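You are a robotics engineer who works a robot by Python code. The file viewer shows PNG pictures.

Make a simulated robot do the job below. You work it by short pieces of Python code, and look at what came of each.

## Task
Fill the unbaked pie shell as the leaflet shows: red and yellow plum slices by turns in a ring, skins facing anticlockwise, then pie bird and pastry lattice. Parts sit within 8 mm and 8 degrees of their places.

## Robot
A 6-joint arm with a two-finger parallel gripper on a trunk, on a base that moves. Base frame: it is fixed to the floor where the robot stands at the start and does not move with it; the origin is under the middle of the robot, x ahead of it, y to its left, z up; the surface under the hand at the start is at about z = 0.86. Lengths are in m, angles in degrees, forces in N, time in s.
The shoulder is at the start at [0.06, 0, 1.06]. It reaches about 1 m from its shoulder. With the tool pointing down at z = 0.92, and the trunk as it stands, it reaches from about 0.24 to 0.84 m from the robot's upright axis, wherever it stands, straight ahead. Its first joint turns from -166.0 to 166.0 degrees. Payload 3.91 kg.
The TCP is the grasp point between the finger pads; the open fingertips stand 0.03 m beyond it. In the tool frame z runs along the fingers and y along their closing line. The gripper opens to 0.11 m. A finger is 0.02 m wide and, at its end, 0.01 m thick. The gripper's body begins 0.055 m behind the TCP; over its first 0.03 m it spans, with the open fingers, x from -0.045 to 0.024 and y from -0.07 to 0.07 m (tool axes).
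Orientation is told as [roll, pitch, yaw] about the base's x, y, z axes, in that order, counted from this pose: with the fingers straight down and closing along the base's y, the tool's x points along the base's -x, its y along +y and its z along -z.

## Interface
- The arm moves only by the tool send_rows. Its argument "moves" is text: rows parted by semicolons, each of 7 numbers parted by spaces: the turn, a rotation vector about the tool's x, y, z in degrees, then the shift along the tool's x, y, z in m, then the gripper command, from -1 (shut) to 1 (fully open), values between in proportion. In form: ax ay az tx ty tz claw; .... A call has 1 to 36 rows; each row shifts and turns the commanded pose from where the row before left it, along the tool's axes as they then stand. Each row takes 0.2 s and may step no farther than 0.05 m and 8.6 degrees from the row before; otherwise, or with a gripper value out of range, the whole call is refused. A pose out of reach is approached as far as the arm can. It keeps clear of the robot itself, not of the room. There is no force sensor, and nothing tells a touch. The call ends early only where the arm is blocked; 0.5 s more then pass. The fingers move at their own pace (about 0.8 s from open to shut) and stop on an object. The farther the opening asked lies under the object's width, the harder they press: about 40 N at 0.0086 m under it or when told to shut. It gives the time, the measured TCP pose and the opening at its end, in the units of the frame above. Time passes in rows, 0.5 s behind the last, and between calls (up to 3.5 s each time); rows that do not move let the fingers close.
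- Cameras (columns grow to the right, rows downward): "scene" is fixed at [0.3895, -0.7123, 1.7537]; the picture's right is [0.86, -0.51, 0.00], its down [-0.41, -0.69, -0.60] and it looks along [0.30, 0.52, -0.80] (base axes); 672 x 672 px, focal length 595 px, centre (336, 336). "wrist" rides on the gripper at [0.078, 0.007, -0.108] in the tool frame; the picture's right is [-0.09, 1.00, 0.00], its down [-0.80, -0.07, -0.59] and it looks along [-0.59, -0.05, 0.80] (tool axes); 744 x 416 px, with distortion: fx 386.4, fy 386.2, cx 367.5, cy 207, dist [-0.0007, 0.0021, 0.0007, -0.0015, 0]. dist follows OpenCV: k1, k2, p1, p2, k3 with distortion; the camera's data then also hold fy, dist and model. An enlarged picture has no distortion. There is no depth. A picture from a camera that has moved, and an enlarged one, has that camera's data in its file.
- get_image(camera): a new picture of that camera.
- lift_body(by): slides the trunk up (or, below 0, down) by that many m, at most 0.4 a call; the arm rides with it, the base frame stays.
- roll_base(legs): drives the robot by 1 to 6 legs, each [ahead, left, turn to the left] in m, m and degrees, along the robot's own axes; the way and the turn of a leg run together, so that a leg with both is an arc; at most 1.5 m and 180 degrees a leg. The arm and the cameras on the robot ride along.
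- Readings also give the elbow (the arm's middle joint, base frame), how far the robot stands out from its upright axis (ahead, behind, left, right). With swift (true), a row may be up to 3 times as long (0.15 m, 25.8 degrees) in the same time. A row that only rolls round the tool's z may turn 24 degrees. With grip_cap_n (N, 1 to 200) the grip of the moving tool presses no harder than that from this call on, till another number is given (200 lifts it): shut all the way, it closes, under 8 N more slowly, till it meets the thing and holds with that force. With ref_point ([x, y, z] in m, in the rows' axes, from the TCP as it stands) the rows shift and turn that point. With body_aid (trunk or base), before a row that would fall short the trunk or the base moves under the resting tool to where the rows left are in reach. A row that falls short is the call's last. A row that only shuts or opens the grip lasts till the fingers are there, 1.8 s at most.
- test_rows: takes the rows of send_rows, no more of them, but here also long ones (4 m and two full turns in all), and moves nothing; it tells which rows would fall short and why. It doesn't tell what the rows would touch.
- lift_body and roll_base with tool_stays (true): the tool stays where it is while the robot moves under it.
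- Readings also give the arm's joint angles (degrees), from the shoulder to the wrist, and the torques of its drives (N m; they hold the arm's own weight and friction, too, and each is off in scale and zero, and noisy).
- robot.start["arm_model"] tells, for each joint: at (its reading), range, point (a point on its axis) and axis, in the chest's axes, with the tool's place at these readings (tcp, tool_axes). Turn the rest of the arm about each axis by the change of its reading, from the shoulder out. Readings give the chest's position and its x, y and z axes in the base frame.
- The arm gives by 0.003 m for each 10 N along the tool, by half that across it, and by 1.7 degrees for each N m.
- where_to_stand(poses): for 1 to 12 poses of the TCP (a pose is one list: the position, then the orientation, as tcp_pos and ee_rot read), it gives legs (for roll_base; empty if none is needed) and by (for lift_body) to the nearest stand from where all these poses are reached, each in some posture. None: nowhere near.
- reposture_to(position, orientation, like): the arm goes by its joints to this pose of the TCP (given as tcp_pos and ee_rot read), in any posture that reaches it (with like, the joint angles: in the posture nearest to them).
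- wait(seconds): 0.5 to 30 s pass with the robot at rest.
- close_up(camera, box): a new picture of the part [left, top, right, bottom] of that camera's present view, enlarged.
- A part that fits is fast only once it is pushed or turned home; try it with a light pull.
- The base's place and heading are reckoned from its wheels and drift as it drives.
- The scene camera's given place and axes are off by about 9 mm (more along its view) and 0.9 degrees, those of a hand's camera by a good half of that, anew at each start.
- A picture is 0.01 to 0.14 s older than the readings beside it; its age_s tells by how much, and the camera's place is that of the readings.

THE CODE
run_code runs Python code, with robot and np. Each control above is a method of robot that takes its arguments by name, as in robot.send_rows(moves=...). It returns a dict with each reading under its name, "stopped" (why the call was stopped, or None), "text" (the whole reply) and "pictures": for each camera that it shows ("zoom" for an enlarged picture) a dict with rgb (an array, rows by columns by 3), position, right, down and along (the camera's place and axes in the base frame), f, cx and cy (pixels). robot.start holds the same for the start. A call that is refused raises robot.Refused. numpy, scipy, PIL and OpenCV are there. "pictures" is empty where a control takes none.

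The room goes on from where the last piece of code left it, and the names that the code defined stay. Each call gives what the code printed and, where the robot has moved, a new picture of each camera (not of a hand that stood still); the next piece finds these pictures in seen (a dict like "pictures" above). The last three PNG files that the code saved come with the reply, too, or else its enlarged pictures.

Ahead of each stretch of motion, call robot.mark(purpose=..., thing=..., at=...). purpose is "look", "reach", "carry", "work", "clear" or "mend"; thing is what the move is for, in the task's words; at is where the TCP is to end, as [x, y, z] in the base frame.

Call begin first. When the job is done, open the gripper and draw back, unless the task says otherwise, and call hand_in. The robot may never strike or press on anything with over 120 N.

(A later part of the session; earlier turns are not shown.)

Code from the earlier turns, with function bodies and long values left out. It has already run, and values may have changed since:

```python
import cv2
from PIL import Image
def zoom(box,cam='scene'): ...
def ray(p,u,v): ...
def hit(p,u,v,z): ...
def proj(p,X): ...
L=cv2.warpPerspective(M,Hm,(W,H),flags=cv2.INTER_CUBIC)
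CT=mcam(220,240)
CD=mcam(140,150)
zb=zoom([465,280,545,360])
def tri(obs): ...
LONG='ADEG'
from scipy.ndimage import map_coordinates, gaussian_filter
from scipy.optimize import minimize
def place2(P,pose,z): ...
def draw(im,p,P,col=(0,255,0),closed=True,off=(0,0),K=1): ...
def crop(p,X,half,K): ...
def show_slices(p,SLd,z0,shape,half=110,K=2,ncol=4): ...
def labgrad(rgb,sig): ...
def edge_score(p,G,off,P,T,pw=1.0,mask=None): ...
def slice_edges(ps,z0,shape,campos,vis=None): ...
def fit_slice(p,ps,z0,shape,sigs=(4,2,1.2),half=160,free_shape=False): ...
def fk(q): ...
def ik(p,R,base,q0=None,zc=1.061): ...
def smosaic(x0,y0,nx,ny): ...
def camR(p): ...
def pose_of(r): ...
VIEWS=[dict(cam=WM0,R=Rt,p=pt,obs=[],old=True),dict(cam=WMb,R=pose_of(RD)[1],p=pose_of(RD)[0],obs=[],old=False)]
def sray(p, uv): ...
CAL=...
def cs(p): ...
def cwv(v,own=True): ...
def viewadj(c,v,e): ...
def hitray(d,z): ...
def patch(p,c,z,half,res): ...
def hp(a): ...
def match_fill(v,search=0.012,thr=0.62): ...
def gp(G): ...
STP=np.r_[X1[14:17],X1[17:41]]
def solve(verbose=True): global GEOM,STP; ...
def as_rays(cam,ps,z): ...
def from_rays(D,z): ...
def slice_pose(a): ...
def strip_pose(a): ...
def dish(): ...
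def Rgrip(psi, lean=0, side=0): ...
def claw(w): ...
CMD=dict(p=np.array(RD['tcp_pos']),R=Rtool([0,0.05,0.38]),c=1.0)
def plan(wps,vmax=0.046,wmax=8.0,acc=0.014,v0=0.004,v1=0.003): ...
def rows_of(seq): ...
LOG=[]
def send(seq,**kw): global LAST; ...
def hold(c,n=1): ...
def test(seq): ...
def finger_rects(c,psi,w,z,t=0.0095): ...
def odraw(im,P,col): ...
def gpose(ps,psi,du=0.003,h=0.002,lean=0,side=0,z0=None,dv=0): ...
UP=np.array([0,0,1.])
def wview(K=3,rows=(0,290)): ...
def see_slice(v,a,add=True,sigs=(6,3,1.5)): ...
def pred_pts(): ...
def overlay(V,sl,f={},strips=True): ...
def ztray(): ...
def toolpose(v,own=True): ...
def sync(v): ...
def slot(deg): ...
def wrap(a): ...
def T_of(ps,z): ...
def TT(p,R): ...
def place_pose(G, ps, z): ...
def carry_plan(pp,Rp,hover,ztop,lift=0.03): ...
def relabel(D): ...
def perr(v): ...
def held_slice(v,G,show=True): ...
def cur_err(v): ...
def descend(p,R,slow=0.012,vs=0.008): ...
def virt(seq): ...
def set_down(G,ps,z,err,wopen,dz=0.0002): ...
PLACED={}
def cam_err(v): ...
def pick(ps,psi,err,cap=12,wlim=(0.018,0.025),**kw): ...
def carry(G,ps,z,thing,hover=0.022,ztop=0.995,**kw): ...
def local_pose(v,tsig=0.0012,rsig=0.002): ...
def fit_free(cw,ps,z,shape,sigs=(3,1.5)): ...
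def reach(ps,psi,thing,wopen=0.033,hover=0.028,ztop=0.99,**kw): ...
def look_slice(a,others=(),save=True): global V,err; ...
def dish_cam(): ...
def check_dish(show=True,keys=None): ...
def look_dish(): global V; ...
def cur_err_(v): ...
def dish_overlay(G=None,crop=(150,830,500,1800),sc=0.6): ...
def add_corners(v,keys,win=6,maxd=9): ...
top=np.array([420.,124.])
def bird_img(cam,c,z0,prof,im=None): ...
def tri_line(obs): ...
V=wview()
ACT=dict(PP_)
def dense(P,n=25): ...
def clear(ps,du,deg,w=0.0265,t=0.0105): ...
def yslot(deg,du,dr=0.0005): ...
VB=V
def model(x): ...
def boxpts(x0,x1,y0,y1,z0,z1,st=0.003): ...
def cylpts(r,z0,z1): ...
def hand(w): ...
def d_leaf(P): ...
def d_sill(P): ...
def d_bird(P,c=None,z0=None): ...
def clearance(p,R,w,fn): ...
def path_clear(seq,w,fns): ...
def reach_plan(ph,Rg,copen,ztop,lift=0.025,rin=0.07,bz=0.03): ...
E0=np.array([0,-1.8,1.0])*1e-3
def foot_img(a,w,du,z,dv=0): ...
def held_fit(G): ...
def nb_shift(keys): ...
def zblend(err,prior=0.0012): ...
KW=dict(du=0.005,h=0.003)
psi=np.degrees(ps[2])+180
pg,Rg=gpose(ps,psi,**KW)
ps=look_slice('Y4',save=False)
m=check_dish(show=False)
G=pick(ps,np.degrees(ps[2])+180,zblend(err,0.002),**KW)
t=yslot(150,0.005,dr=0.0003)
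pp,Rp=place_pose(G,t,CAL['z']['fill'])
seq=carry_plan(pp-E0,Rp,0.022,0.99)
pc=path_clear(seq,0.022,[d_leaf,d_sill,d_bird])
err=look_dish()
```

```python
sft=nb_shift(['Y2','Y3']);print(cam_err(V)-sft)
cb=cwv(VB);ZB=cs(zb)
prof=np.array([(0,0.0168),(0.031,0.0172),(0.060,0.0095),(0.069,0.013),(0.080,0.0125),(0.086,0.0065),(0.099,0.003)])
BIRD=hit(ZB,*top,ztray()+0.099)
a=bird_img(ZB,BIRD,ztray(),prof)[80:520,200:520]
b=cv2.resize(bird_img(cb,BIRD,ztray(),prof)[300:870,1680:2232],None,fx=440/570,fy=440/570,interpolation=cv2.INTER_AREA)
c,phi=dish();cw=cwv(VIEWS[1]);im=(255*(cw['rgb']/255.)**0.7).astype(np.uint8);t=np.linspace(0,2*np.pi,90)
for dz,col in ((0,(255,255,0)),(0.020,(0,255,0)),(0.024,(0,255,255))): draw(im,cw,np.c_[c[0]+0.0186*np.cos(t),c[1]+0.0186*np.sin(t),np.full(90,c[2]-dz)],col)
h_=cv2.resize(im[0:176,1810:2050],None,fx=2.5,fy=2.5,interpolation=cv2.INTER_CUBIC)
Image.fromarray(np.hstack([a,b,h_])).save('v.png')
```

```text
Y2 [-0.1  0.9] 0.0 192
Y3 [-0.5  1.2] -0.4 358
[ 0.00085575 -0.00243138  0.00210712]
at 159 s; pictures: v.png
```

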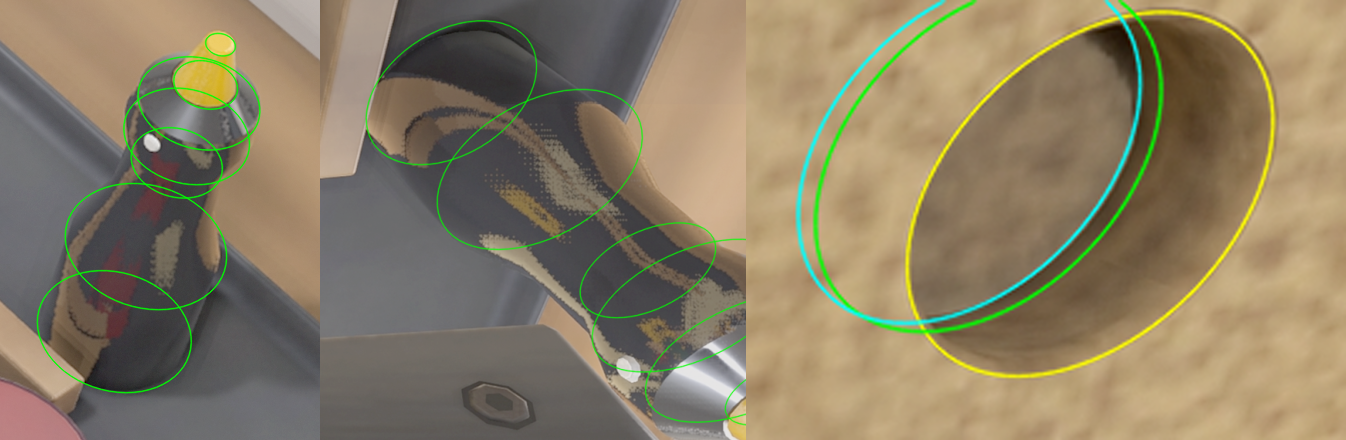

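```python
vy=[v for v in VIEWS if abs(v['p'][0]-0.8832)<1e-3][0]
a=cv2.resize(vy['cam']['rgb'][490:660,1910:2080],None,fx=2.5,fy=2.5,interpolation=cv2.INTER_CUBIC)
def lz(x,y,h):
    x=int(x*2400/2280);y=int(y*2400/2280);return cv2.resize(L[y-h:y+h,x-h//2:x+h//2],(212,425),interpolation=cv2.INTER_CUBIC)
im=np.hstack([a,lz(2149,242,80),lz(1957,545,80),lz(1410,1220,60),lz(862,1310,60)])
Image.fromarray((255*(im/255.)**0.6).astype(np.uint8)).save('v.png')
def eye(cam,u,v):
    d=ray(cam,u,v);o=cam['position']-np.r_[BIRD[:2],0];A=d[:2]@d[:2];B=2*o[:2]@d[:2];C=o[:2]@o[:2]-0.0135**2
    t=(-B-np.sqrt(max(B*B-4*A*C,0)))/(2*A);q=o+t*d;return np.degrees(np.arctan2(q[1],q[0])),q[2]-ztray()
print(eye(ZB,352,222),eye(cb,1680+(628-320)*570/440,300+370*570/440))
```

```text
(np.float64(-172.43643985012142), np.float64(0.07748896854133724)) (np.float64(-164.48020230338986), np.float64(0.07770578110510329))
at 159 s; pictures: v.png
```

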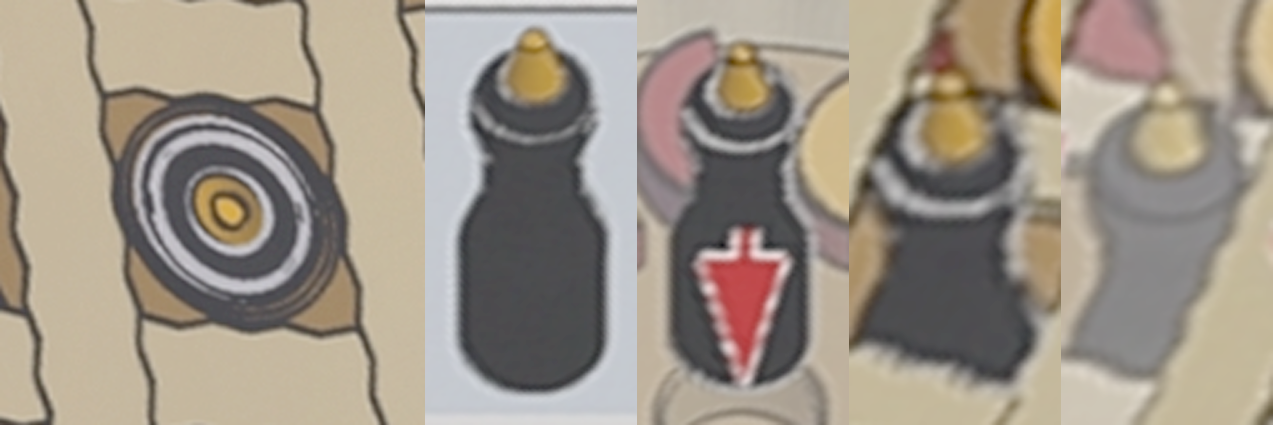

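```python
EY,res_e=tri([(ZB,352,222),(cb,1680+(628-320)*570/440,300+370*570/440)]);print('eye',EY-np.r_[BIRD[:2],ztray()],np.degrees(np.arctan2(*(EY-BIRD)[1::-1])),res_e)
set_down(G,yslot(150,0.005,dr=0.0005),CAL['z']['fill'],np.array([0.6,-2.5,2.0])*1e-3,0.0255);PLACED['Y4']=150
E0=np.array([0,-2.3,1.8])*1e-3
psb=np.array([BIRD[0],BIRD[1],np.radians(10)]);HB=0.061
pg,Rg=gpose(psb,10,du=0,h=HB)
seq=reach_plan(pg+UP*0.034-E0,Rg,claw(0.042),1.03,rin=0.05,bz=0.028);pc=path_clear(seq,0.042,[d_leaf,d_sill,d_bird]);t=test(seq);print(pc,t,clearance(pg,Rg,0.042,d_sill))
assert min(pc)>10 and t=='every row is in reach'
robot.mark(purpose='reach',thing='pie bird',at=pg.tolist());send(seq)
V=wview();cw=cwv(V)
Image.fromarray(bird_img(cw,BIRD,ztray(),prof)[0:800,800:1450]).save('v.png')
m=check_dish(show=False,keys=['Y4','R3','R6']);print(cam_err(V))
```

```text
eye [-0.01433827 -0.00243456  0.07884615] -170.36339989973806 [array([0.1, 0.1]), array([-0.4, -0.1])]
slot 150 dv mm 0.25 finger clearance mm [1.5 1.4]
rows 5 t=160.7 tcp=[0.6209 0.0362 0.9244] err mm=[ 1.3 -2.4  0.4] deg=[-0.19  0.08  0.19] w=0.0252 q=[-51.8, 48.2, 0.0, 78.0, 0.0, 53.9, -15.6] trunk=[-0.475, 0.065] 
[85.1, 31.9, 16.4] every row is in reach {'body': 41.8, 'conn': 30.7, 'cam': 139.9, 'wrist': 31.9, 'fing': 46.7}
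rows 19 t=165.7 tcp=[ 0.9887 -0.3216  0.9893] err mm=[-1.7 -2.5  2.9] deg=[-0.05  0.3   0.3 ] w=0.0423 q=[-7.2, 71.8, 0.0, 17.5, 0.0, 90.7, -2.6] trunk=[-0.475, 0.065] 
  R3 120 radial,tang mm [-4.3  0.5] deg 0.6 score 365
  R6 180 radial,tang mm [-2.1  0. ] deg 0.2 score 356
  Y4 150 radial,tang mm [ 0.2 -0.2] deg 0.0 score 409
[-0.00187918 -0.00172349  0.00330951]
at 166 s; pictures: scene, wrist, v.png
```

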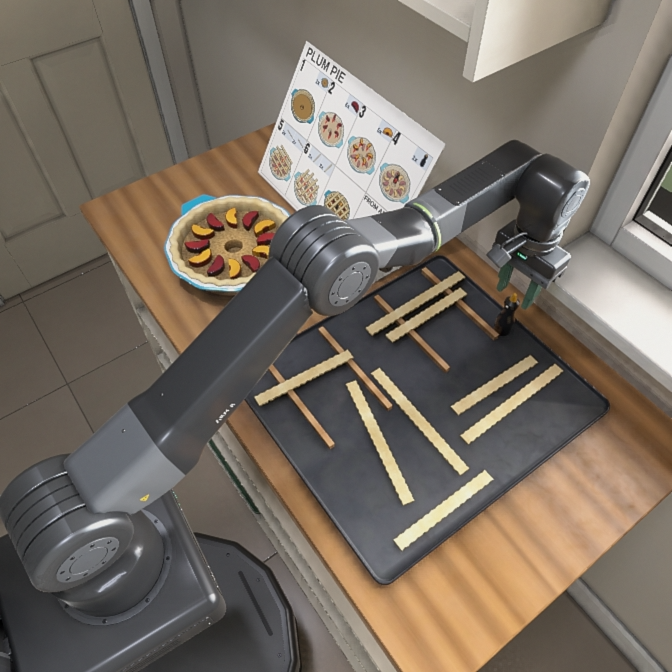

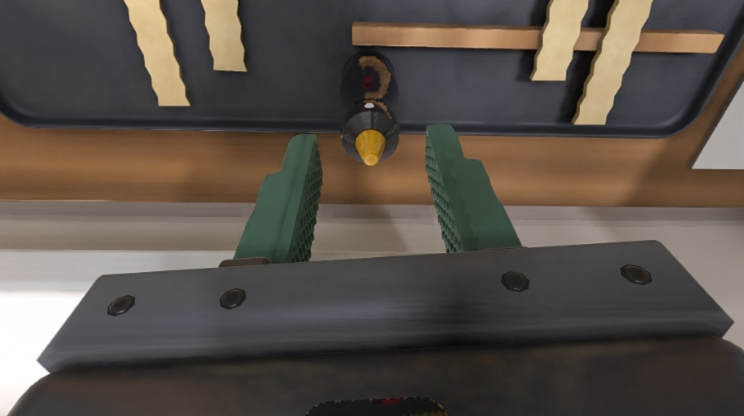

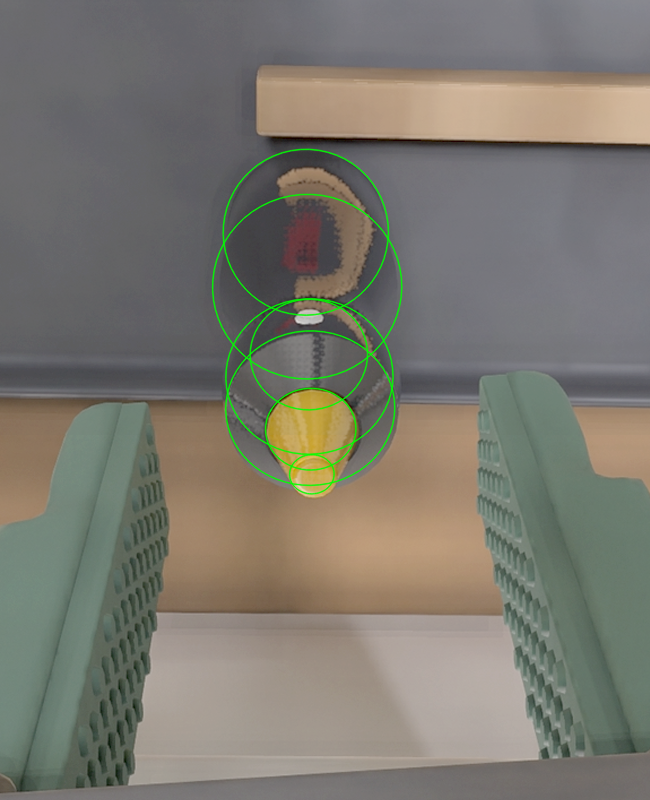

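```python
ACT.update(m)
err=cam_err(V);err[2]=0.0027
psb[:2]+=[0.0002,0.0002]
G=pick(psb,10,err,cap=15,wlim=(0.021,0.030),du=0,h=HB)
c,phi=dish();psd=np.array([c[0],c[1],np.radians(phi)]);ZH=c[2]-0.025
pp,Rp=place_pose(G,psd,ZH)
seq=carry_plan(pp-E0,Rp,0.025+0.012,1.04,lift=0.035);print(test(seq),path_clear(seq,0.026,[d_leaf,d_sill]));print(np.array([s_[0]-[0,0,0.091] for s_ in seq]).round(3)[[2,3,4,5,6,-6,-5,-4,-3,-2,-1]])
carry(G,psd,ZH,'pie bird',hover=0.037,ztop=1.04,lift=0.035)
V=wview();mm=match_fill(V,search=0.006);V['obs']+=mm
if len(mm)>=3: local_pose(V)
cw=cwv(V);T=TT(*toolpose(V))@np.linalg.inv(G);print(T[:3,3],c)
im=bird_img(cw,T[:3,3],T[2,3],prof[[0,1,4,5,6]]);t=np.linspace(0,2*np.pi,90)
draw(im,cw,np.c_[c[0]+0.0188*np.cos(t),c[1]+0.0188*np.sin(t),np.full(90,c[2])],(255,255,0))
zs=cs(zoom([200,190,270,270]));im2=bird_img(zs,T[:3,3],T[2,3],prof[[0,1,4]]);draw(im2,zs,np.c_[c[0]+0.0188*np.cos(t),c[1]+0.0188*np.sin(t),np.full(90,c[2])],(255,255,0))
Image.fromarray(np.hstack([im[100:772,900:1330],im2])).save('v.png')
```

```text
rows 5 t=168.8 tcp=[ 0.9926 -0.3205  0.9534] err mm=[ 0.1 -1.   1.9] deg=[0.05 0.31 0.3 ] w=0.0243 q=[-7.3, 73.8, 0.0, 18.9, 0.1, 87.3, -2.5] trunk=[-0.475, 0.065] 
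every row is in reach [71.0, 29.9]
[[ 0.992 -0.319  0.898]
 [ 0.987 -0.313  0.92 ]
 [ 0.972 -0.294  0.939]
 [ 0.947 -0.262  0.948]
 [ 0.921 -0.23   0.949]
 [ 0.716  0.026  0.949]
 [ 0.688  0.06   0.948]
 [ 0.666  0.087  0.941]
 [ 0.653  0.104  0.926]
 [ 0.649  0.109  0.911]
 [ 0.649  0.109  0.903]]
rows 20 t=174.0 tcp=[0.6483 0.1085 0.9961] err mm=[-0.4 -0.9  2.1] deg=[-0.11  0.09 -0.11] w=0.0243 q=[-53.8, 50.2, 0.0, 60.2, 0.0, 69.6, -43.2] trunk=[-0.475, 0.065] 
fill matches 10 wrist-scene mm [-1.12 -0.36  0.  ]
view e [ 0.01 -0.03  0.04] [1.  0.2 0.2] true-cmd mm [-0.7 -1.7  0.7]
[0.64774459 0.10760752 0.90370202] [0.6486909  0.10709241 0.89281526]
at 174 s; pictures: scene, wrist, v.png
```

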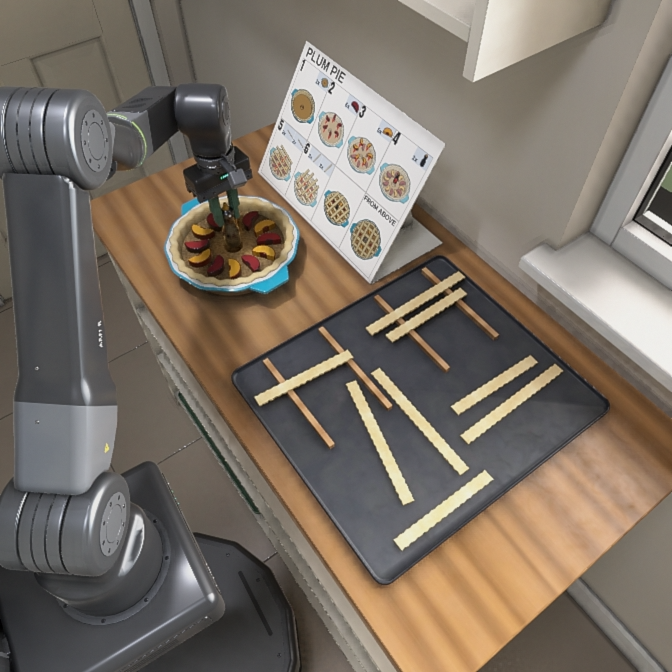

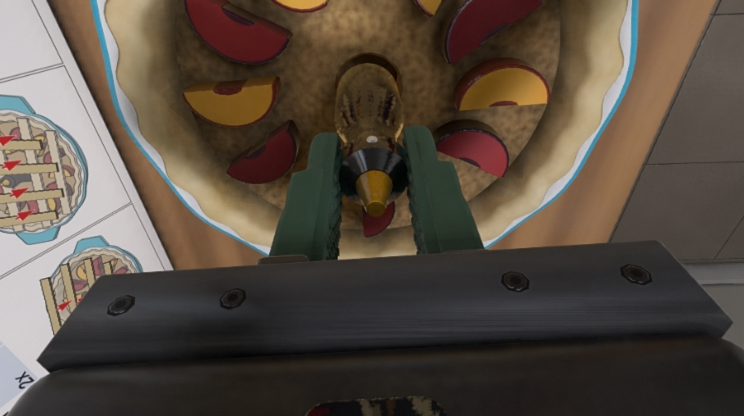

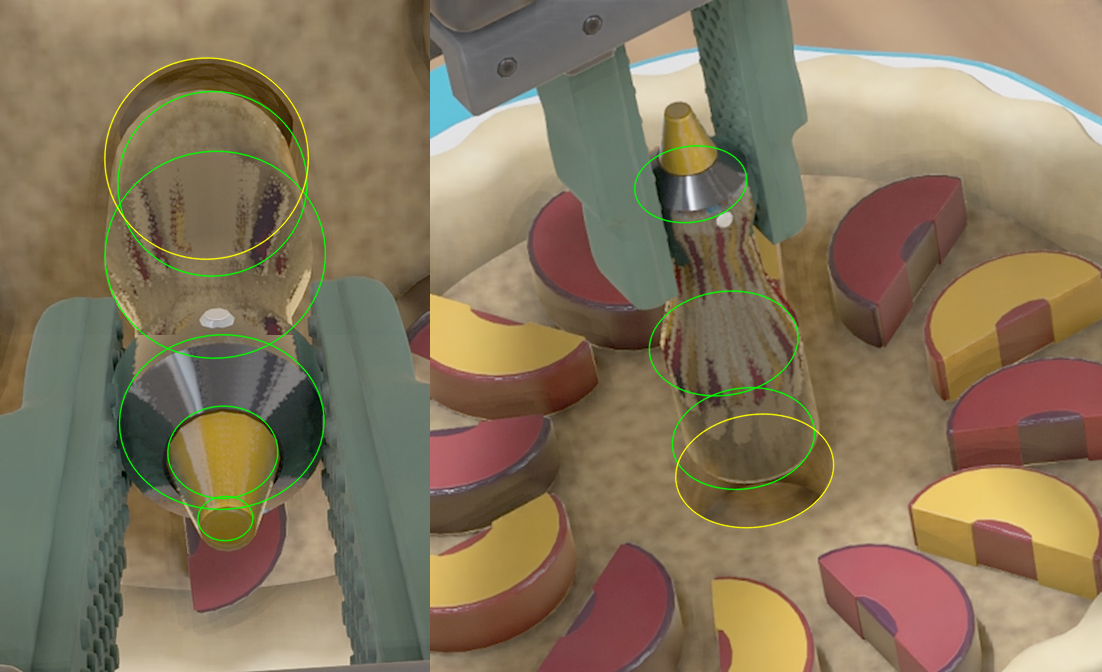

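```python
p1=CMD['p']+np.array([0,-0.0002,-0.0378])
r=send(plan([dict(p=p1,v=0.008)],vmax=0.009))
V=wview();cw=cwv(V);T=TT(*toolpose(V))@np.linalg.inv(G);print(T[:3,3],r['joint torques'])
zs=cs(zoom([200,190,270,270]));im2=bird_img(zs,c,ZH,prof[[1,4,5,6]]);draw(im2,zs,np.c_[c[0]+0.0188*np.cos(t),c[1]+0.0188*np.sin(t),np.full(90,c[2])],(255,255,0))
Image.fromarray(im2[180:600,100:520]).save('v.png')
```

```text
rows 5 t=175.3 tcp=[0.6488 0.1086 0.962 ] err mm=[ 0.1 -0.6  5.8] deg=[-0.03  0.2  -0.01] w=0.0243 q=[-53.8, 52.7, 0.0, 61.4, 0.1, 65.9, -43.4] trunk=[-0.475, 0.065] 
[0.64892022 0.1084198  0.86918475] [1.09, -18.9, -1.5, -7.26, -0.49, -0.28, 0.04]
at 175 s; pictures: scene, wrist, v.png
```

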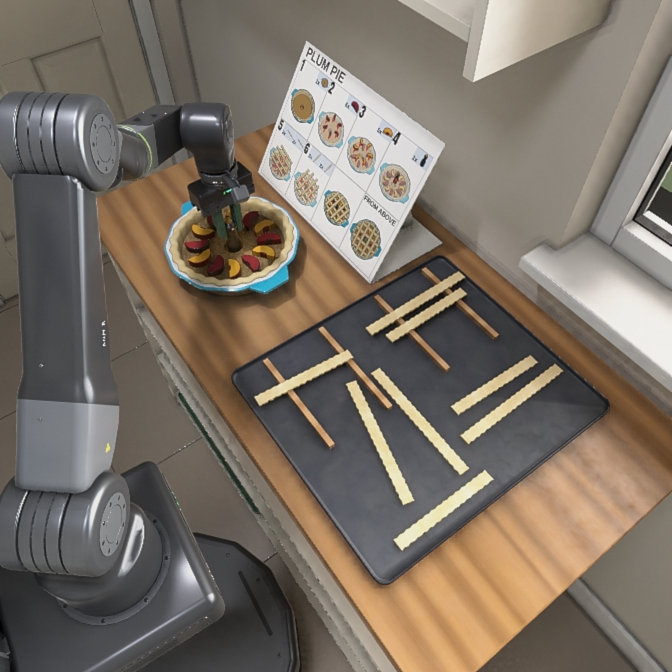

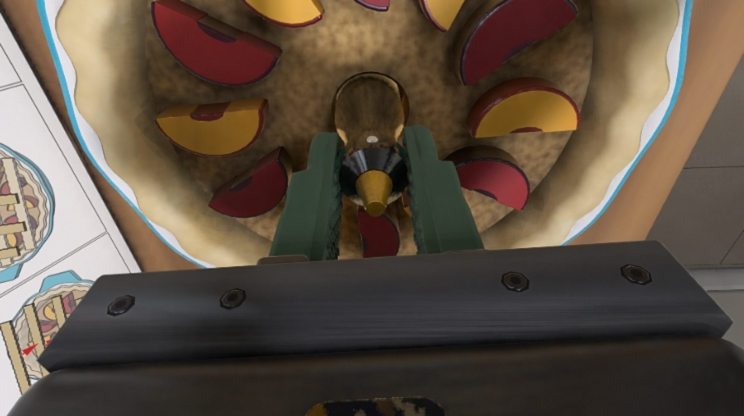

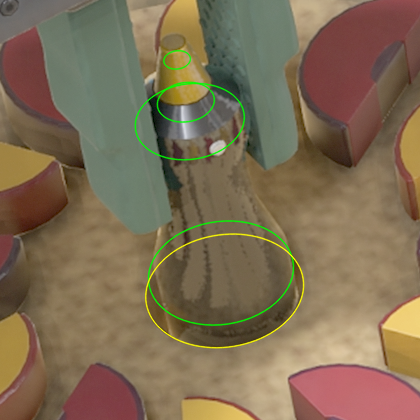

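```python
print(LOG[-2][2]['joint torques'],LOG[-1][2]['joint torques'])
def strip_ortho(cam,ps,z,Lh,res=0.0002,hw=0.016):
    u=np.arange(-Lh,Lh,res);v=np.arange(hw,-hw,-res);U,Vv=np.meshgrid(u,v)
    P=place2(np.c_[U.ravel(),Vv.ravel()],ps,z);uv=proj(cam,P).reshape(U.shape+(2,))
    return cv2.remap(cam['rgb'],uv[...,0].astype(np.float32),uv[...,1].astype(np.float32),cv2.INTER_LINEAR),u,v
def zstrip(a): return CAL['z']['rs' if a in 'ABC' else 'fs']
def slen(a): return STP[0] if a in LONG else STP[1]
tiles=[]
for a in 'EDGHF':
    im,u,v=strip_ortho(cs(CT),strip_pose(a),zstrip(a),0.12);g=im.astype(float).mean(2);thr=0.5*(np.median(g[70:90,200:1000])+np.median(g[:8]))
    topv=v[(g>thr).argmax(0)];botv=v[len(v)-1-(g[::-1]>thr).argmax(0)];mk=abs(u)<slen(a)/2-0.001
    for nm,e in (('+',topv),('-',-botv)):
        best=min(((np.linalg.lstsq(np.c_[np.ones(mk.sum()),np.cos(2*np.pi*u[mk]/T_),np.sin(2*np.pi*u[mk]/T_)],e[mk],rcond=None)[:2],T_) for T_ in np.arange(0.012,0.018,0.00002)),key=lambda x:x[0][1][0])
        print(a,nm,'period',round(best[1],5),(best[0][0]*1e3).round(2))
    tiles.append(im)
Image.fromarray(np.vstack([tiles[0],tiles[3]])).save('v.png')
# crust top: plane sweep between scene and wrist views
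c,phi=dish();cd=cs(CD);res_=0.0003;out={}
for vi,v in enumerate(VIEWS):
    if vi>1 and np.linalg.norm(v['p'][:2]-c[:2])>0.1: continue
    cw=cwv(v)
    for ang in range(0,360,10):
        q=c+0.113*np.array([np.cos(np.radians(ang)),np.sin(np.radians(ang)),0]);sc=[];zs_=np.arange(0.908,0.930,0.0005)
        for z in zs_:
            A=patch(cd,q,z,14,res_);B=patch(cw,q,z,14,res_)
            if A is None or B is None or B.mean()<70 or B.mean()>240: break
            A=(gaussian_filter(A,1.5)-gaussian_filter(A,5)).ravel();B=(gaussian_filter(B,1.5)-gaussian_filter(B,5)).ravel();sc.append(np.corrcoef(A,B)[0,1])
        if len(sc)==len(zs_) and max(sc)>0.8: out.setdefault(ang,[]).append(zs_[np.argmax(sc)])
allz=np.concatenate(list(out.values()));print(len(allz),np.percentile(allz,[10,25,50,75,90]));print({a:round(float(np.median(b)),4) for a,b in sorted(out.items()) if len(b)>1})
```

```text
[1.73, -23.24, -1.75, -9.84, -0.76, 0.14, 0.01] [1.09, -18.9, -1.5, -7.26, -0.49, -0.28, 0.04]
E + period 0.0122 [ 9.1  -0.62  0.01]
E - period 0.0122 [ 9.03 -0.57  0.01]
D + period 0.0122 [ 9.07 -0.61 -0.02]
D - period 0.0122 [ 9.07 -0.58  0.01]
G + period 0.0122 [ 8.99 -0.59  0.01]
G - period 0.0122 [ 9.12 -0.63 -0.01]
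H + period 0.01238 [ 8.99 -0.59  0.05]
H - period 0.01238 [ 9.1  -0.6   0.06]
F + period 0.01238 [ 9.   -0.59  0.02]
F - period 0.0124 [ 9.14 -0.61  0.03]
62 [0.9145  0.915   0.916   0.9165  0.91795]
{0: 0.9172, 10: 0.9182, 20: 0.9165, 30: 0.9165, 90: 0.916, 100: 0.9162, 120: 0.918, 130: 0.916, 190: 0.9145, 200: 0.9175, 210: 0.9162, 220: 0.915, 230: 0.9145, 240: 0.9165, 250: 0.9155, 260: 0.915, 270: 0.9162, 280: 0.9165, 300: 0.9145, 350: 0.9157}
at 175 s; pictures: v.png
```

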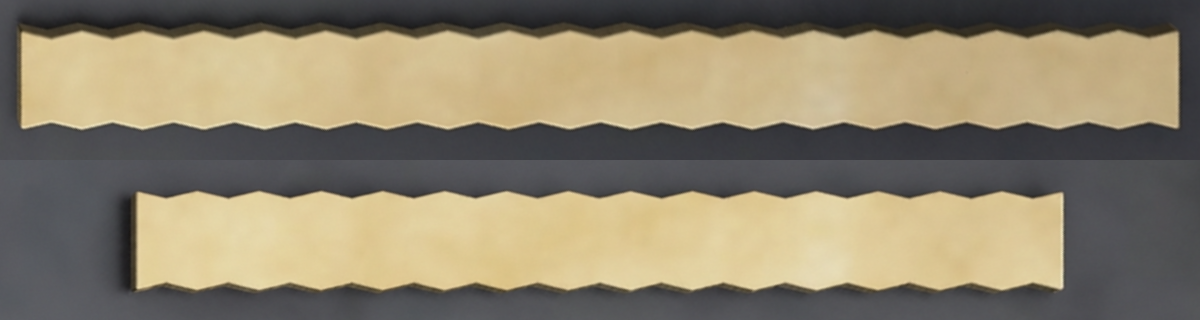

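```python
ZR=0.9175;TS=0.0036
def strip_outline(Ln):
    n=19 if Ln>0.2 else 15;u=np.linspace(-Ln/2,Ln/2,2*n+1);w=0.00905+0.00072*(-1)**np.arange(2*n+1)
    return np.vstack([np.c_[u,w],np.c_[u[::-1],-w[::-1]]])
def occl(v,w,shape):
    cw=cwv(v);p,R=toolpose(v);mk=np.zeros(shape[:2],np.uint8)
    for sg in (1,-1):
        for (x0,x1,y0,y1,z0,z1) in ((-.011,.011,w/2-.0008,w/2+.0115,0.005,.031),(-.012,.012,w/2-.0008,w/2+.018,-.05,.008)):
            P=np.array([[x,sg*y,z] for x in (x0,x1) for y in (y0,y1) for z in (z0,z1)])
            cv2.fillConvexPoly(mk,cv2.convexHull(np.round(proj(cw,p+P@R.T)).astype(np.int32)),1)
    cv2.fillConvexPoly(mk,np.array([[0,830],[2232,695],[2232,1300],[0,1300]],np.int32),1)
    return mk
def fit_strip(cw,ps,z,Ln,mk=None,sigs=(5,2.5,1.3),tilt=False,starts=((0,0),)):
    O=strip_outline(Ln);Q=np.vstack([O,O[:1]]);P=[];T=[]
    for i in range(len(O)):
        e=Q[i+1]-Q[i];n=max(3,int(np.linalg.norm(e)/0.0015))
        for t in np.linspace(0.15,0.85,n): P.append(Q[i]+e*t);T.append(e/np.linalg.norm(e))
    P=np.array(P);T=np.array(T);N=np.c_[-T[:,1],T[:,0]]
    def geo(x,sel=None):
        q=place2(x[None,:2]*1e-3,ps,0)[0];pose=[q[0],q[1],ps[2]+x[2]*0.01]
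        A=place2(P,pose,z);
        if tilt: A[:,2]+=x[3]*1e-3+P[:,0]*x[4]*0.01
        return A,place2(T,[0,0,pose[2]],0),pose
    A,Tw,_=geo(np.zeros(5));h,w=cw['rgb'].shape[:2]
    def ok(A):
        dep=(A-cw['position'])@cw['along'];uv=np.round(proj(cw,A)).astype(int);g=(dep>0.03)&(uv[:,0]>15)&(uv[:,0]<w-15)&(uv[:,1]>15)&(uv[:,1]<h-15)
        if mk is not None: g[g]=mk[uv[g,1],uv[g,0]]==0
        return g
    g=ok(A);d=cw['position']-A;d/=np.linalg.norm(d,axis=1)[:,None];gb=g&((place2(N,[0,0,ps[2]],0)*d).sum(1)>0.25)
    uv=proj(cw,A[g]);off=np.maximum(uv.min(0).astype(int)-60,0);hi=uv.max(0).astype(int)+60
    sub=cw['rgb'][off[1]:hi[1],off[0]:hi[0]];Gs=[labgrad(sub,s_) for s_ in sigs];n=5 if tilt else 3;best=None
    for s0 in starts:
        x=np.zeros(n);x[:2]=s0
        for sg,Gd in zip(sigs,Gs):
            def f(x):
                A,Tw,_=geo(x);return -edge_score(cw,Gd,off,A[g],Tw[g],0.7)-(0.5*edge_score(cw,Gd,off,A[gb]-[0,0,TS],Tw[gb],0.7) if gb.any() else 0)
            o=minimize(f,x,method='Nelder-Mead',options=dict(initial_simplex=x+np.vstack([np.zeros(n),np.eye(n)*0.15*sg]),xatol=.02,fatol=1e-2));x=o.x
        if best is None or o.fun<best[0]: best=(o.fun,x)
    x=best[1];print('strip fit du,dv mm',x[:2].round(1),'deg',np.degrees(x[2]*0.01).round(2),('dz %.1f tilt %.2f'%(x[3],np.degrees(x[4]*0.01)) if tilt else ''),'score/pt',round(-best[0]/g.sum(),2),'n',g.sum())
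    return np.array(geo(x)[2]),x
def draw_strip(im,cw,ps,z,Ln,col=(0,255,0)):
    A=place2(strip_outline(Ln),ps,z);dep=(A-cw['position'])@cw['along'];n=len(A)//2
    if dep.min()>0.03: draw(im,cw,A,col)
    else:
        for B,dd in ((A[:n],dep[:n]),(A[n:],dep[n:])):
            if (dd>0.03).sum()>1: draw(im,cw,B[dd>0.03],col,closed=False)
def zbot(a): return zstrip(a)-TS
def sreach(a,du,h=0.0,wopen=0.032,dv=0,ztop=1.02,hover=0.02,lift=0.025,bz=0.03):
    ps=strip_pose(a);pg,Rg=gpose(ps,np.degrees(ps[2]),du=du,dv=dv,h=h,z0=zbot(a))
    seq=reach_plan(pg+UP*hover-E0,Rg,claw(wopen),ztop,lift=lift,bz=bz);t=test(seq)
    pc=path_clear(seq,wopen,[d_leaf,d_sill]);pb=path_clear(seq[3:],wopen,[lambda P:d_bird(P,CB,ZBD)]);print(len(seq),'clear',pc,pb)
    assert t=='every row is in reach' and min(pc)>12 and pb[0]>3.5,t
    robot.mark(purpose='reach',thing='pastry strip',at=pg.tolist());send(seq)
def look_strip(a,du,w,dv=0):
    global V,err
    V=wview();cw=cwv(V);mk=occl(V,w,cw['rgb'].shape);ps,x=fit_strip(cw,strip_pose(a),zstrip(a),slen(a),mk,starts=((0,0),(0,1.2),(0,-1.2)))
    err=cam_err(V);print('cam err',(err*1e3).round(1),'reading err',((V['p']-CMD['p'])*1e3).round(1))
    im=(255*(cw['rgb']/255.)**0.9).astype(np.uint8);draw_strip(im,cw,ps,zstrip(a),slen(a),(0,160,0))
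    for F in finger_rects(place2(np.array([[du,dv]]),ps,0)[0],np.degrees(ps[2]),w,zstrip(a),0.0105): draw(im,cw,F,(255,0,255))
    Image.fromarray(im[0:780,780:1480]).resize((467,520),Image.LANCZOS).save('v.png')
    return ps
CB=c.copy();ZBD=0.871
robot.mark(purpose='clear',thing='pie bird',at=(CMD['p']+UP*0.05).tolist())
send(hold(claw(0.040)))
sreach('E',-0.032,wopen=0.032,lift=0.048,ztop=1.035)
ps=look_strip('E',-0.032,0.032)
```

```text
rows 1 t=175.9 tcp=[0.6479 0.1093 0.9578] err mm=[-0.8  0.1  1.6] deg=[-0.14  0.28 -0.01] w=0.04 q=[-53.8, 53.0, 0.0, 61.5, 0.2, 65.6, -43.4] trunk=[-0.475, 0.065] 
21 clear [166.4, 256.2] [20.1]
rows 21 t=181.0 tcp=[ 0.7472 -0.4228  0.912 ] err mm=[ 0.2 -2.1  0.6] deg=[ 0.11 -0.19 -0.13] w=0.0318 q=[0.5, 46.2, 0.0, 85.1, 0.1, 48.5, -93.9] trunk=[-0.475, 0.065] 
strip fit du,dv mm [ 0.9 -1.2] deg 0.09  score/pt 5.62 n 163
cam err [ 1.  -2.1  1.9] reading err [ 0.2 -2.1  0.6]
at 181 s; pictures: scene, wrist, v.png
```

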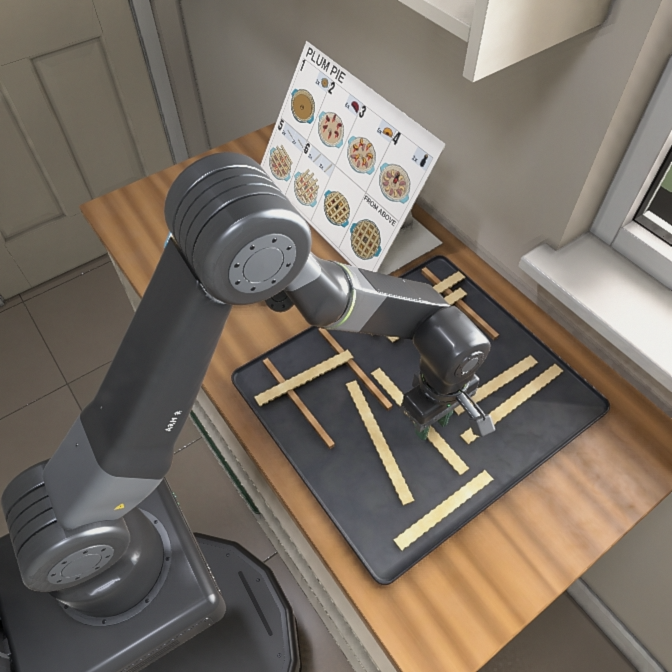

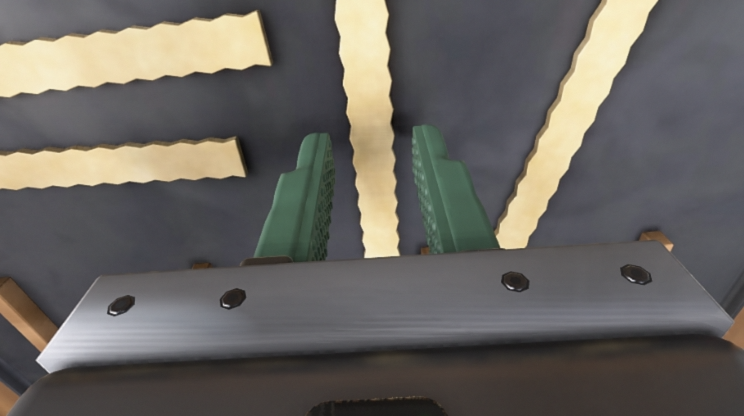

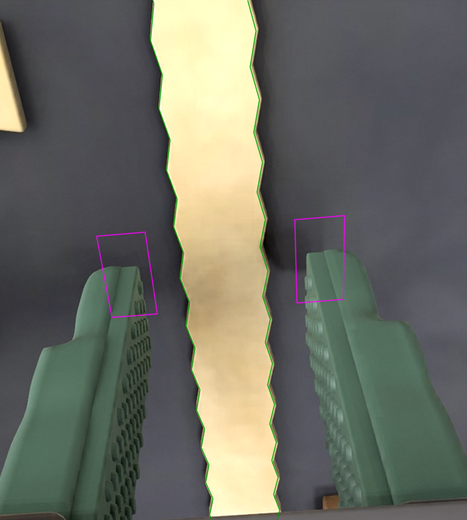

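```python
def strip_obs(v,keys,w):
    cw=cwv(v,False);mk=occl(v,w,cw['rgb'].shape);ct=cs(CT)
    for a in keys:
        p0=strip_pose(a);psx,x=fit_strip(cw,p0,zstrip(a),slen(a),mk,starts=((0,0),(0,1.2),(0,-1.2)))
        us=np.linspace(-slen(a)/2,slen(a)/2,41);P=place2(np.c_[us,0*us],psx,zstrip(a));uv=np.round(proj(cw,P)).astype(int)
        g=np.array([0<u<2232 and 0<vv<860 and mk[vv,u]==0 and (Pi-cw['position'])@cw['along']>0.03 for (u,vv),Pi in zip(uv,P)]);uu=np.percentile(us[g],[25,75])
        for u in uu: v['obs'].append((sray(CT,proj(ct,place2(np.array([[u,0]]),p0,zstrip(a))[0])),'rs' if a in 'ABC' else 'fs',proj(cw,place2(np.array([[u,0]]),psx,zstrip(a))[0]),1.5))
    local_pose(v);VIEWS.append(v)
strip_obs(V,'EDFG',0.032)
def spick(a,ps,err,du,h=-0.0006,dv=0,cap=15):
    pg,Rg=gpose(ps,np.degrees(ps[2]),du=du,dv=dv,h=h,z0=zbot(a))
    p2,_=gpose(ps,np.degrees(ps[2]),du=du,h=max(h,0) if a not in 'ABC' else h,z0=zbot(a))
    G=np.linalg.inv(T_of(ps,zbot(a)))@TT(p2,Rg);pg=pg-err
    r=send(descend(pg,Rg,slow=0.011,vs=0.006)+[(pg,Rg,CMD['c']),(pg,Rg,-1.)],grip_cap_n=cap);print(r['joint torques'])
    assert 0.015<r['gripper_width']<0.022
    return G
print(LAST['joint torques'])
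G=spick('E',strip_pose('E'),cam_err(V),-0.032)
```

```text
strip fit du,dv mm [ 0.9 -1.2] deg 0.09  score/pt 5.62 n 163
strip fit du,dv mm [ 1.5 -0. ] deg 0.05  score/pt 5.85 n 143
strip fit du,dv mm [1.6 1.1] deg -0.02  score/pt 5.94 n 159
strip fit du,dv mm [1.6 0.8] deg 0.02  score/pt 5.26 n 153
view e [ 0.02 -0.09  0.01] [-1.1 -0.8 -0.9] true-cmd mm [-0.1 -2.8  1. ]
[1.06, -19.87, -1.65, -7.84, -0.59, 0.11, 0.09]
rows 5 t=183.8 tcp=[ 0.7469 -0.4221  0.8939] err mm=[-0.2 -1.9  2.3] deg=[-0.1  -0.01 -0.13] w=0.0191 q=[0.4, 48.2, 0.0, 85.3, 0.0, 46.5, -93.8] trunk=[-0.475, 0.065] 
[2.24, -18.86, -1.61, -5.52, -0.62, 0.26, -0.07]
at 184 s; pictures: scene, wrist
```

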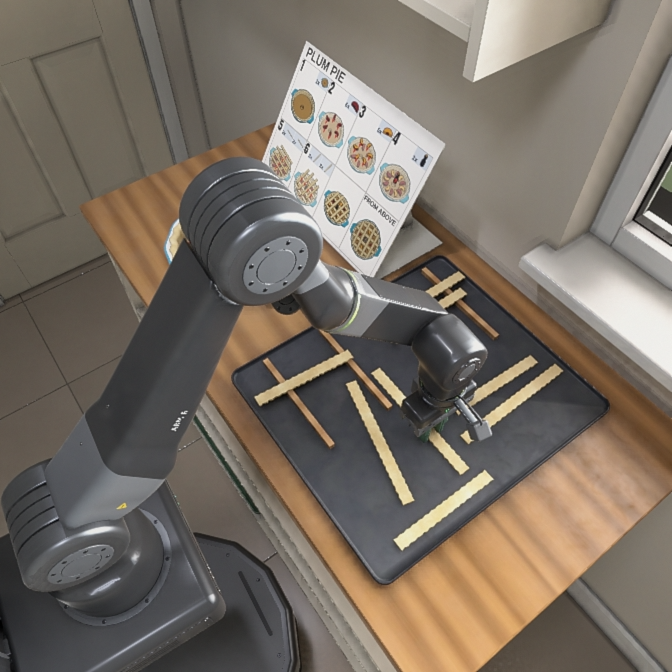

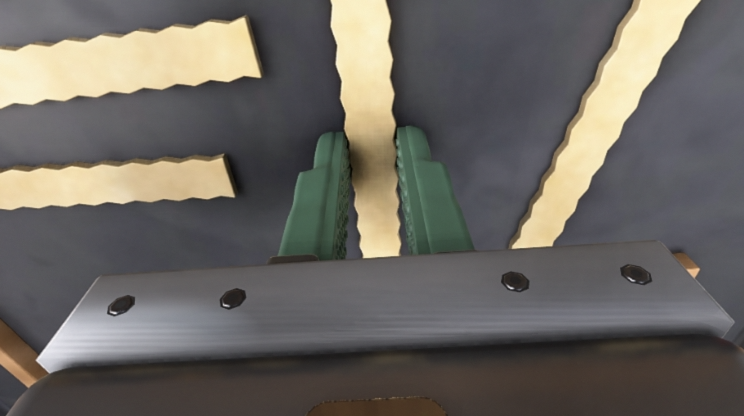

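```python
def sslot(layer,off):
    c,phi=dish();th=np.radians(phi if layer==0 else phi-90)
    q=place2(np.array([[0,off]]),[c[0],c[1],th],0)[0];return np.array([q[0],q[1],th])
def spts(a,G):
    Ln=slen(a);P=boxpts(-Ln/2,Ln/2,-.0098,.0098,0,TS,0.004);Gi=np.linalg.inv(G);return P@Gi[:3,:3].T+Gi[:3,3]
def d_dish(P):
    c,_=dish();r_=np.hypot(P[:,0]-c[0],P[:,1]-c[1]);return np.hypot(np.maximum(r_-0.155,0),np.maximum(P[:,2]-ZTOP,0))
ZTOP=ZR
def scarry(a,G,t,z,ztop,hover=0.012,lift=0.03,rin=0.06):
    pp,Rp=place_pose(G,t,z);ph=pp-E0+UP*hover;p0=CMD['p']
    A=np.r_[p0[:2],ztop];b=np.r_[ph[:2],ztop]
    seq=plan([dict(p=p0+UP*lift*0.8,R=CMD['R'],v=0.02),dict(p=A,r=ztop-p0[2]-lift*0.8,r2=0.08),dict(p=b,R=Rp,r=rin,r2=b[2]-ph[2],kt=0.4),dict(p=ph)],vmax=0.042,acc=0.012)
    S=spts(a,G);fb=lambda P:d_bird(P,CB,ZBD)
    mid=[((s0[0]+s1[0])/2,s1[1],0) for s0,s1 in zip(seq[:-1],seq[1:])]
    sc=[round(min(float(fn(p+E0+S@R.T).min()) for p,R,_ in seq+mid)*1e3,1) for fn in (d_leaf,d_sill,fb,d_dish)];hc=path_clear(seq+mid,0.019,[d_leaf,d_sill,fb]);tt=test(seq)
    print(len(seq),'strip clear (leaf,sill,bird,dish)',sc,'hand',hc,tt)
    assert tt=='every row is in reach' and min(sc[:2]+hc[:2])>12 and sc[2]>4 and hc[2]>5 and sc[3]>hover*1e3-2
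    robot.mark(purpose='carry',thing='pastry strip',at=pp.tolist());send(seq)
def look_held(a,G,scene=True):
    global V
    V=wview();mm=match_fill(V,search=0.005);V['obs']+=mm
    if len(mm)>=2: local_pose(V)
    cw=cwv(V);T=TT(*toolpose(V))@np.linalg.inv(G);ps0=np.array([T[0,3],T[1,3],np.arctan2(T[1,0],T[0,0])]);z=T[2,3]+TS
    mk=occl(V,0.019,cw['rgb'].shape);psx,x=fit_strip(cw,ps0,z,slen(a),mk,tilt=True)
    print('cam err',(cam_err(V)*1e3).round(1),'reading err',((V['p']-CMD['p'])*1e3).round(1))
    im=cw['rgb'].copy();draw_strip(im,cw,ps0,z,slen(a),(0,160,0));im=cv2.resize(im[0:780,880:1380],(333,520),interpolation=cv2.INTER_AREA)
    zs=cs(dish_cam());i2=zs['rgb'].copy();draw_strip(i2,zs,ps0,z,slen(a),(0,160,0))
    Image.fromarray(np.hstack([im,i2[40:560]])).save('v.png')
    return ps0,z,x
E0=np.array([0,-1.8,1.2])*1e-3
scarry('E',G,sslot(0,-0.0291),ZR,0.985)
hs=look_held('E',G)
```

```text
20 strip clear (leaf,sill,bird,dish) [146.2, 301.5, 6.3, 12.0] hand [140.7, 256.0, 9.9] every row is in reach
rows 20 t=189.6 tcp=[0.6811 0.0805 0.9605] err mm=[-0.7 -0.5  2.2] deg=[-0.2  -0.03  0.19] w=0.0191 q=[-49.8, 53.0, 0.0, 61.1, -0.2, 65.9, -47.5] trunk=[-0.475, 0.065] 
fill matches 3 wrist-scene mm [-0.48 -0.59  0.  ]
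view e [ 0.01 -0.   -0.01] [0.7 0.3 0.5] true-cmd mm [ 0.5 -1.7  0.9]
strip fit du,dv mm [-2.  -0.2] deg -0.26 dz -0.2 tilt -2.24 score/pt 3.74 n 101
cam err [ 0.5 -1.7  0.9] reading err [-0.7 -0.5  2.2]
at 190 s; pictures: scene, wrist, v.png
```

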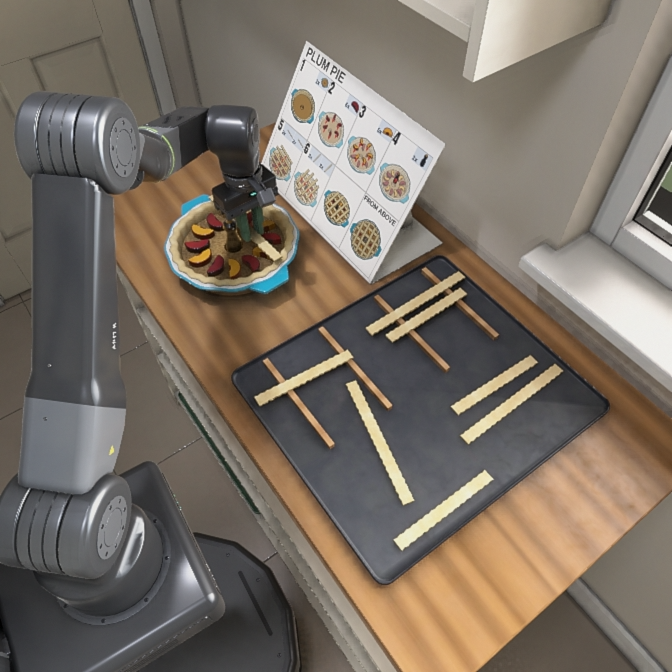

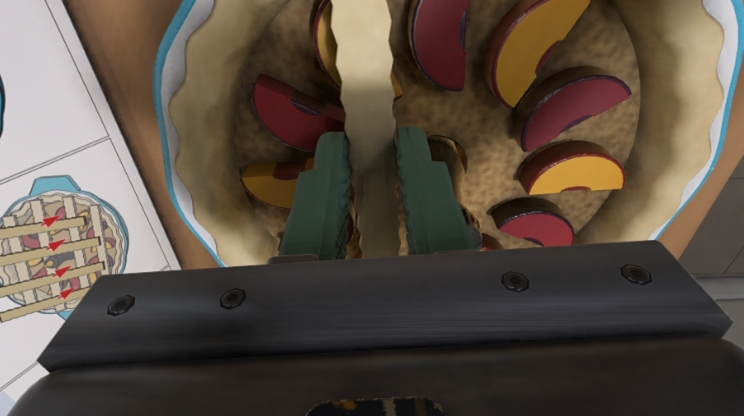

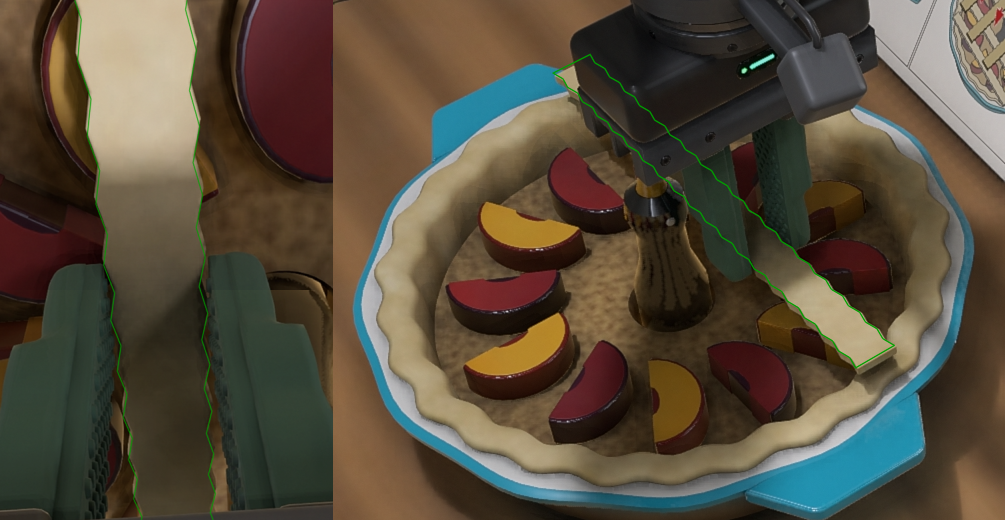

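```python
print(LAST['joint torques'])
err=np.array([0.2,-1.4,1.2])*1e-3
pp,Rp=place_pose(G,sslot(0,-0.0291),ZR-0.0002);pp=pp-err
r=send(plan([dict(p=pp,R=Rp,v=0.005)],vmax=0.005));print(r['joint torques'])
hs=look_held('E',G)
zs=cs(zoom([255,240,300,285]));i2=zs['rgb'].copy();draw_strip(i2,zs,hs[0],hs[1],slen('E'),(0,160,0));print(hs[1]-TS)
Image.fromarray(i2[100:560,100:560]).save('d.png')
```

```text
[1.89, -24.67, -1.56, -9.21, -0.79, 0.16, -0.02]
rows 3 t=190.7 tcp=[0.6819 0.0771 0.948 ] err mm=[ 0.3 -3.5  1.9] deg=[-0.1  -0.01  0.19] w=0.0191 q=[-49.7, 53.8, 0.0, 61.8, 0.0, 64.4, -47.6] trunk=[-0.475, 0.065] 
[1.24, -22.42, -1.16, -8.9, -0.67, -0.02, -0.01]
fill matches 3 wrist-scene mm [-1.09  0.36  0.  ]
view e [-0.   -0.01 -0.  ] [ 1.  -0.3 -0.2] true-cmd mm [ 0.1 -2.7  1.9]
strip fit du,dv mm [-2.  -0.2] deg -0.26 dz -0.1 tilt -1.82 score/pt 3.54 n 102
cam err [ 0.1 -2.7  1.9] reading err [ 0.3 -3.5  1.9]
0.9180161433617806
at 191 s; pictures: scene, wrist, v.png, d.png
```

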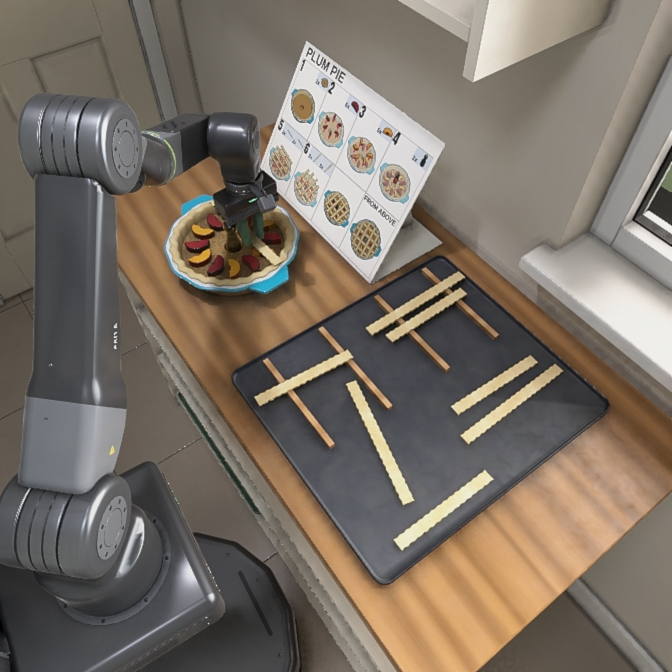

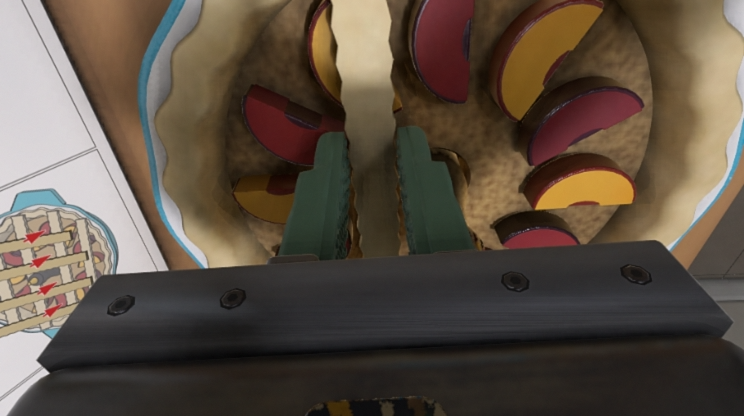

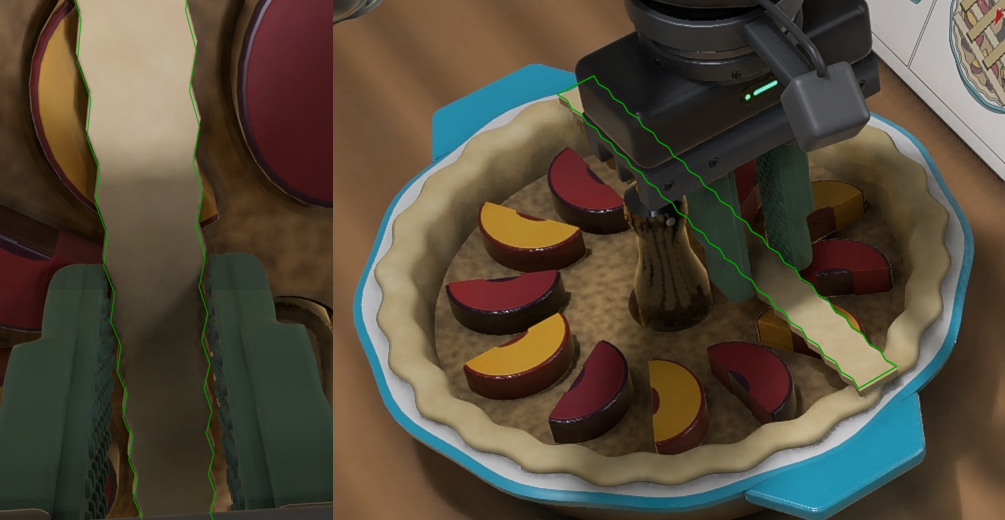

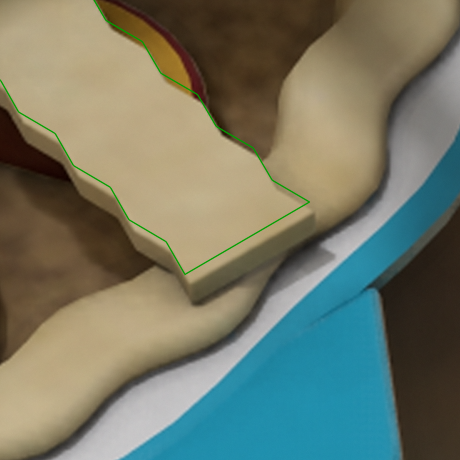

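```python
SPL={'E':(0,-0.0291)}
def release(w=0.026):
    robot.mark(purpose='clear',thing='pastry strip',at=(CMD['p']+UP*0.04).tolist());return send(hold(claw(w)))
release()
sreach('D',-0.032,wopen=0.032,lift=0.03,ztop=1.01)
ps=look_strip('D',-0.032,0.032)
strip_obs(V,'D',0.032)
def check_strips(keys=None,show=True):
    zs=cs(dish_cam());im=zs['rgb'].copy();out={}
    for a,(ly,off) in SPL.items():
        if keys and a not in keys: continue
        z=ZR+TS*(ly+1);print(a,end=' ');psx,x=fit_strip(zs,sslot(ly,off),z,slen(a),None,sigs=(3,1.8,1.1),starts=((0,0),(3,0),(-3,0),(0,2),(0,-2)));draw_strip(im,zs,psx,z,slen(a),(0,160,0));out[a]=psx
    if show: Image.fromarray(im[40:560]).save('d.png')
    return out
_=check_strips()
```

```text
rows 1 t=192.0 tcp=[0.682  0.0771 0.9476] err mm=[ 0.4 -3.5  1.5] deg=[-0.15  0.38  0.09] w=0.0262 q=[-49.7, 53.9, 0.0, 61.6, 0.1, 64.8, -47.7] trunk=[-0.475, 0.065] 
19 clear [134.2, 280.4] [29.5]
rows 19 t=196.8 tcp=[ 0.6619 -0.4161  0.9137] err mm=[-0.6  1.1  1.7] deg=[-0.28  0.15  0.02] w=0.0321 q=[-0.3, 39.0, 0.0, 100.3, -0.2, 40.8, -79.4] trunk=[-0.475, 0.065] 
strip fit du,dv mm [-0.6 -0.4] deg -0.01  score/pt 5.74 n 163
cam err [-0.5 -1.4  3.4] reading err [-0.6  1.1  1.7]
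strip fit du,dv mm [-0.6 -0.4] deg -0.01  score/pt 5.74 n 163
view e [0. 0. 0.] [-0.3  0.6  0.1] true-cmd mm [-0.8 -0.8  3.5]
E strip fit du,dv mm [-3.1  1.4] deg 0.63  score/pt 2.18 n 330
at 197 s; pictures: scene, wrist, v.png, d.png
```

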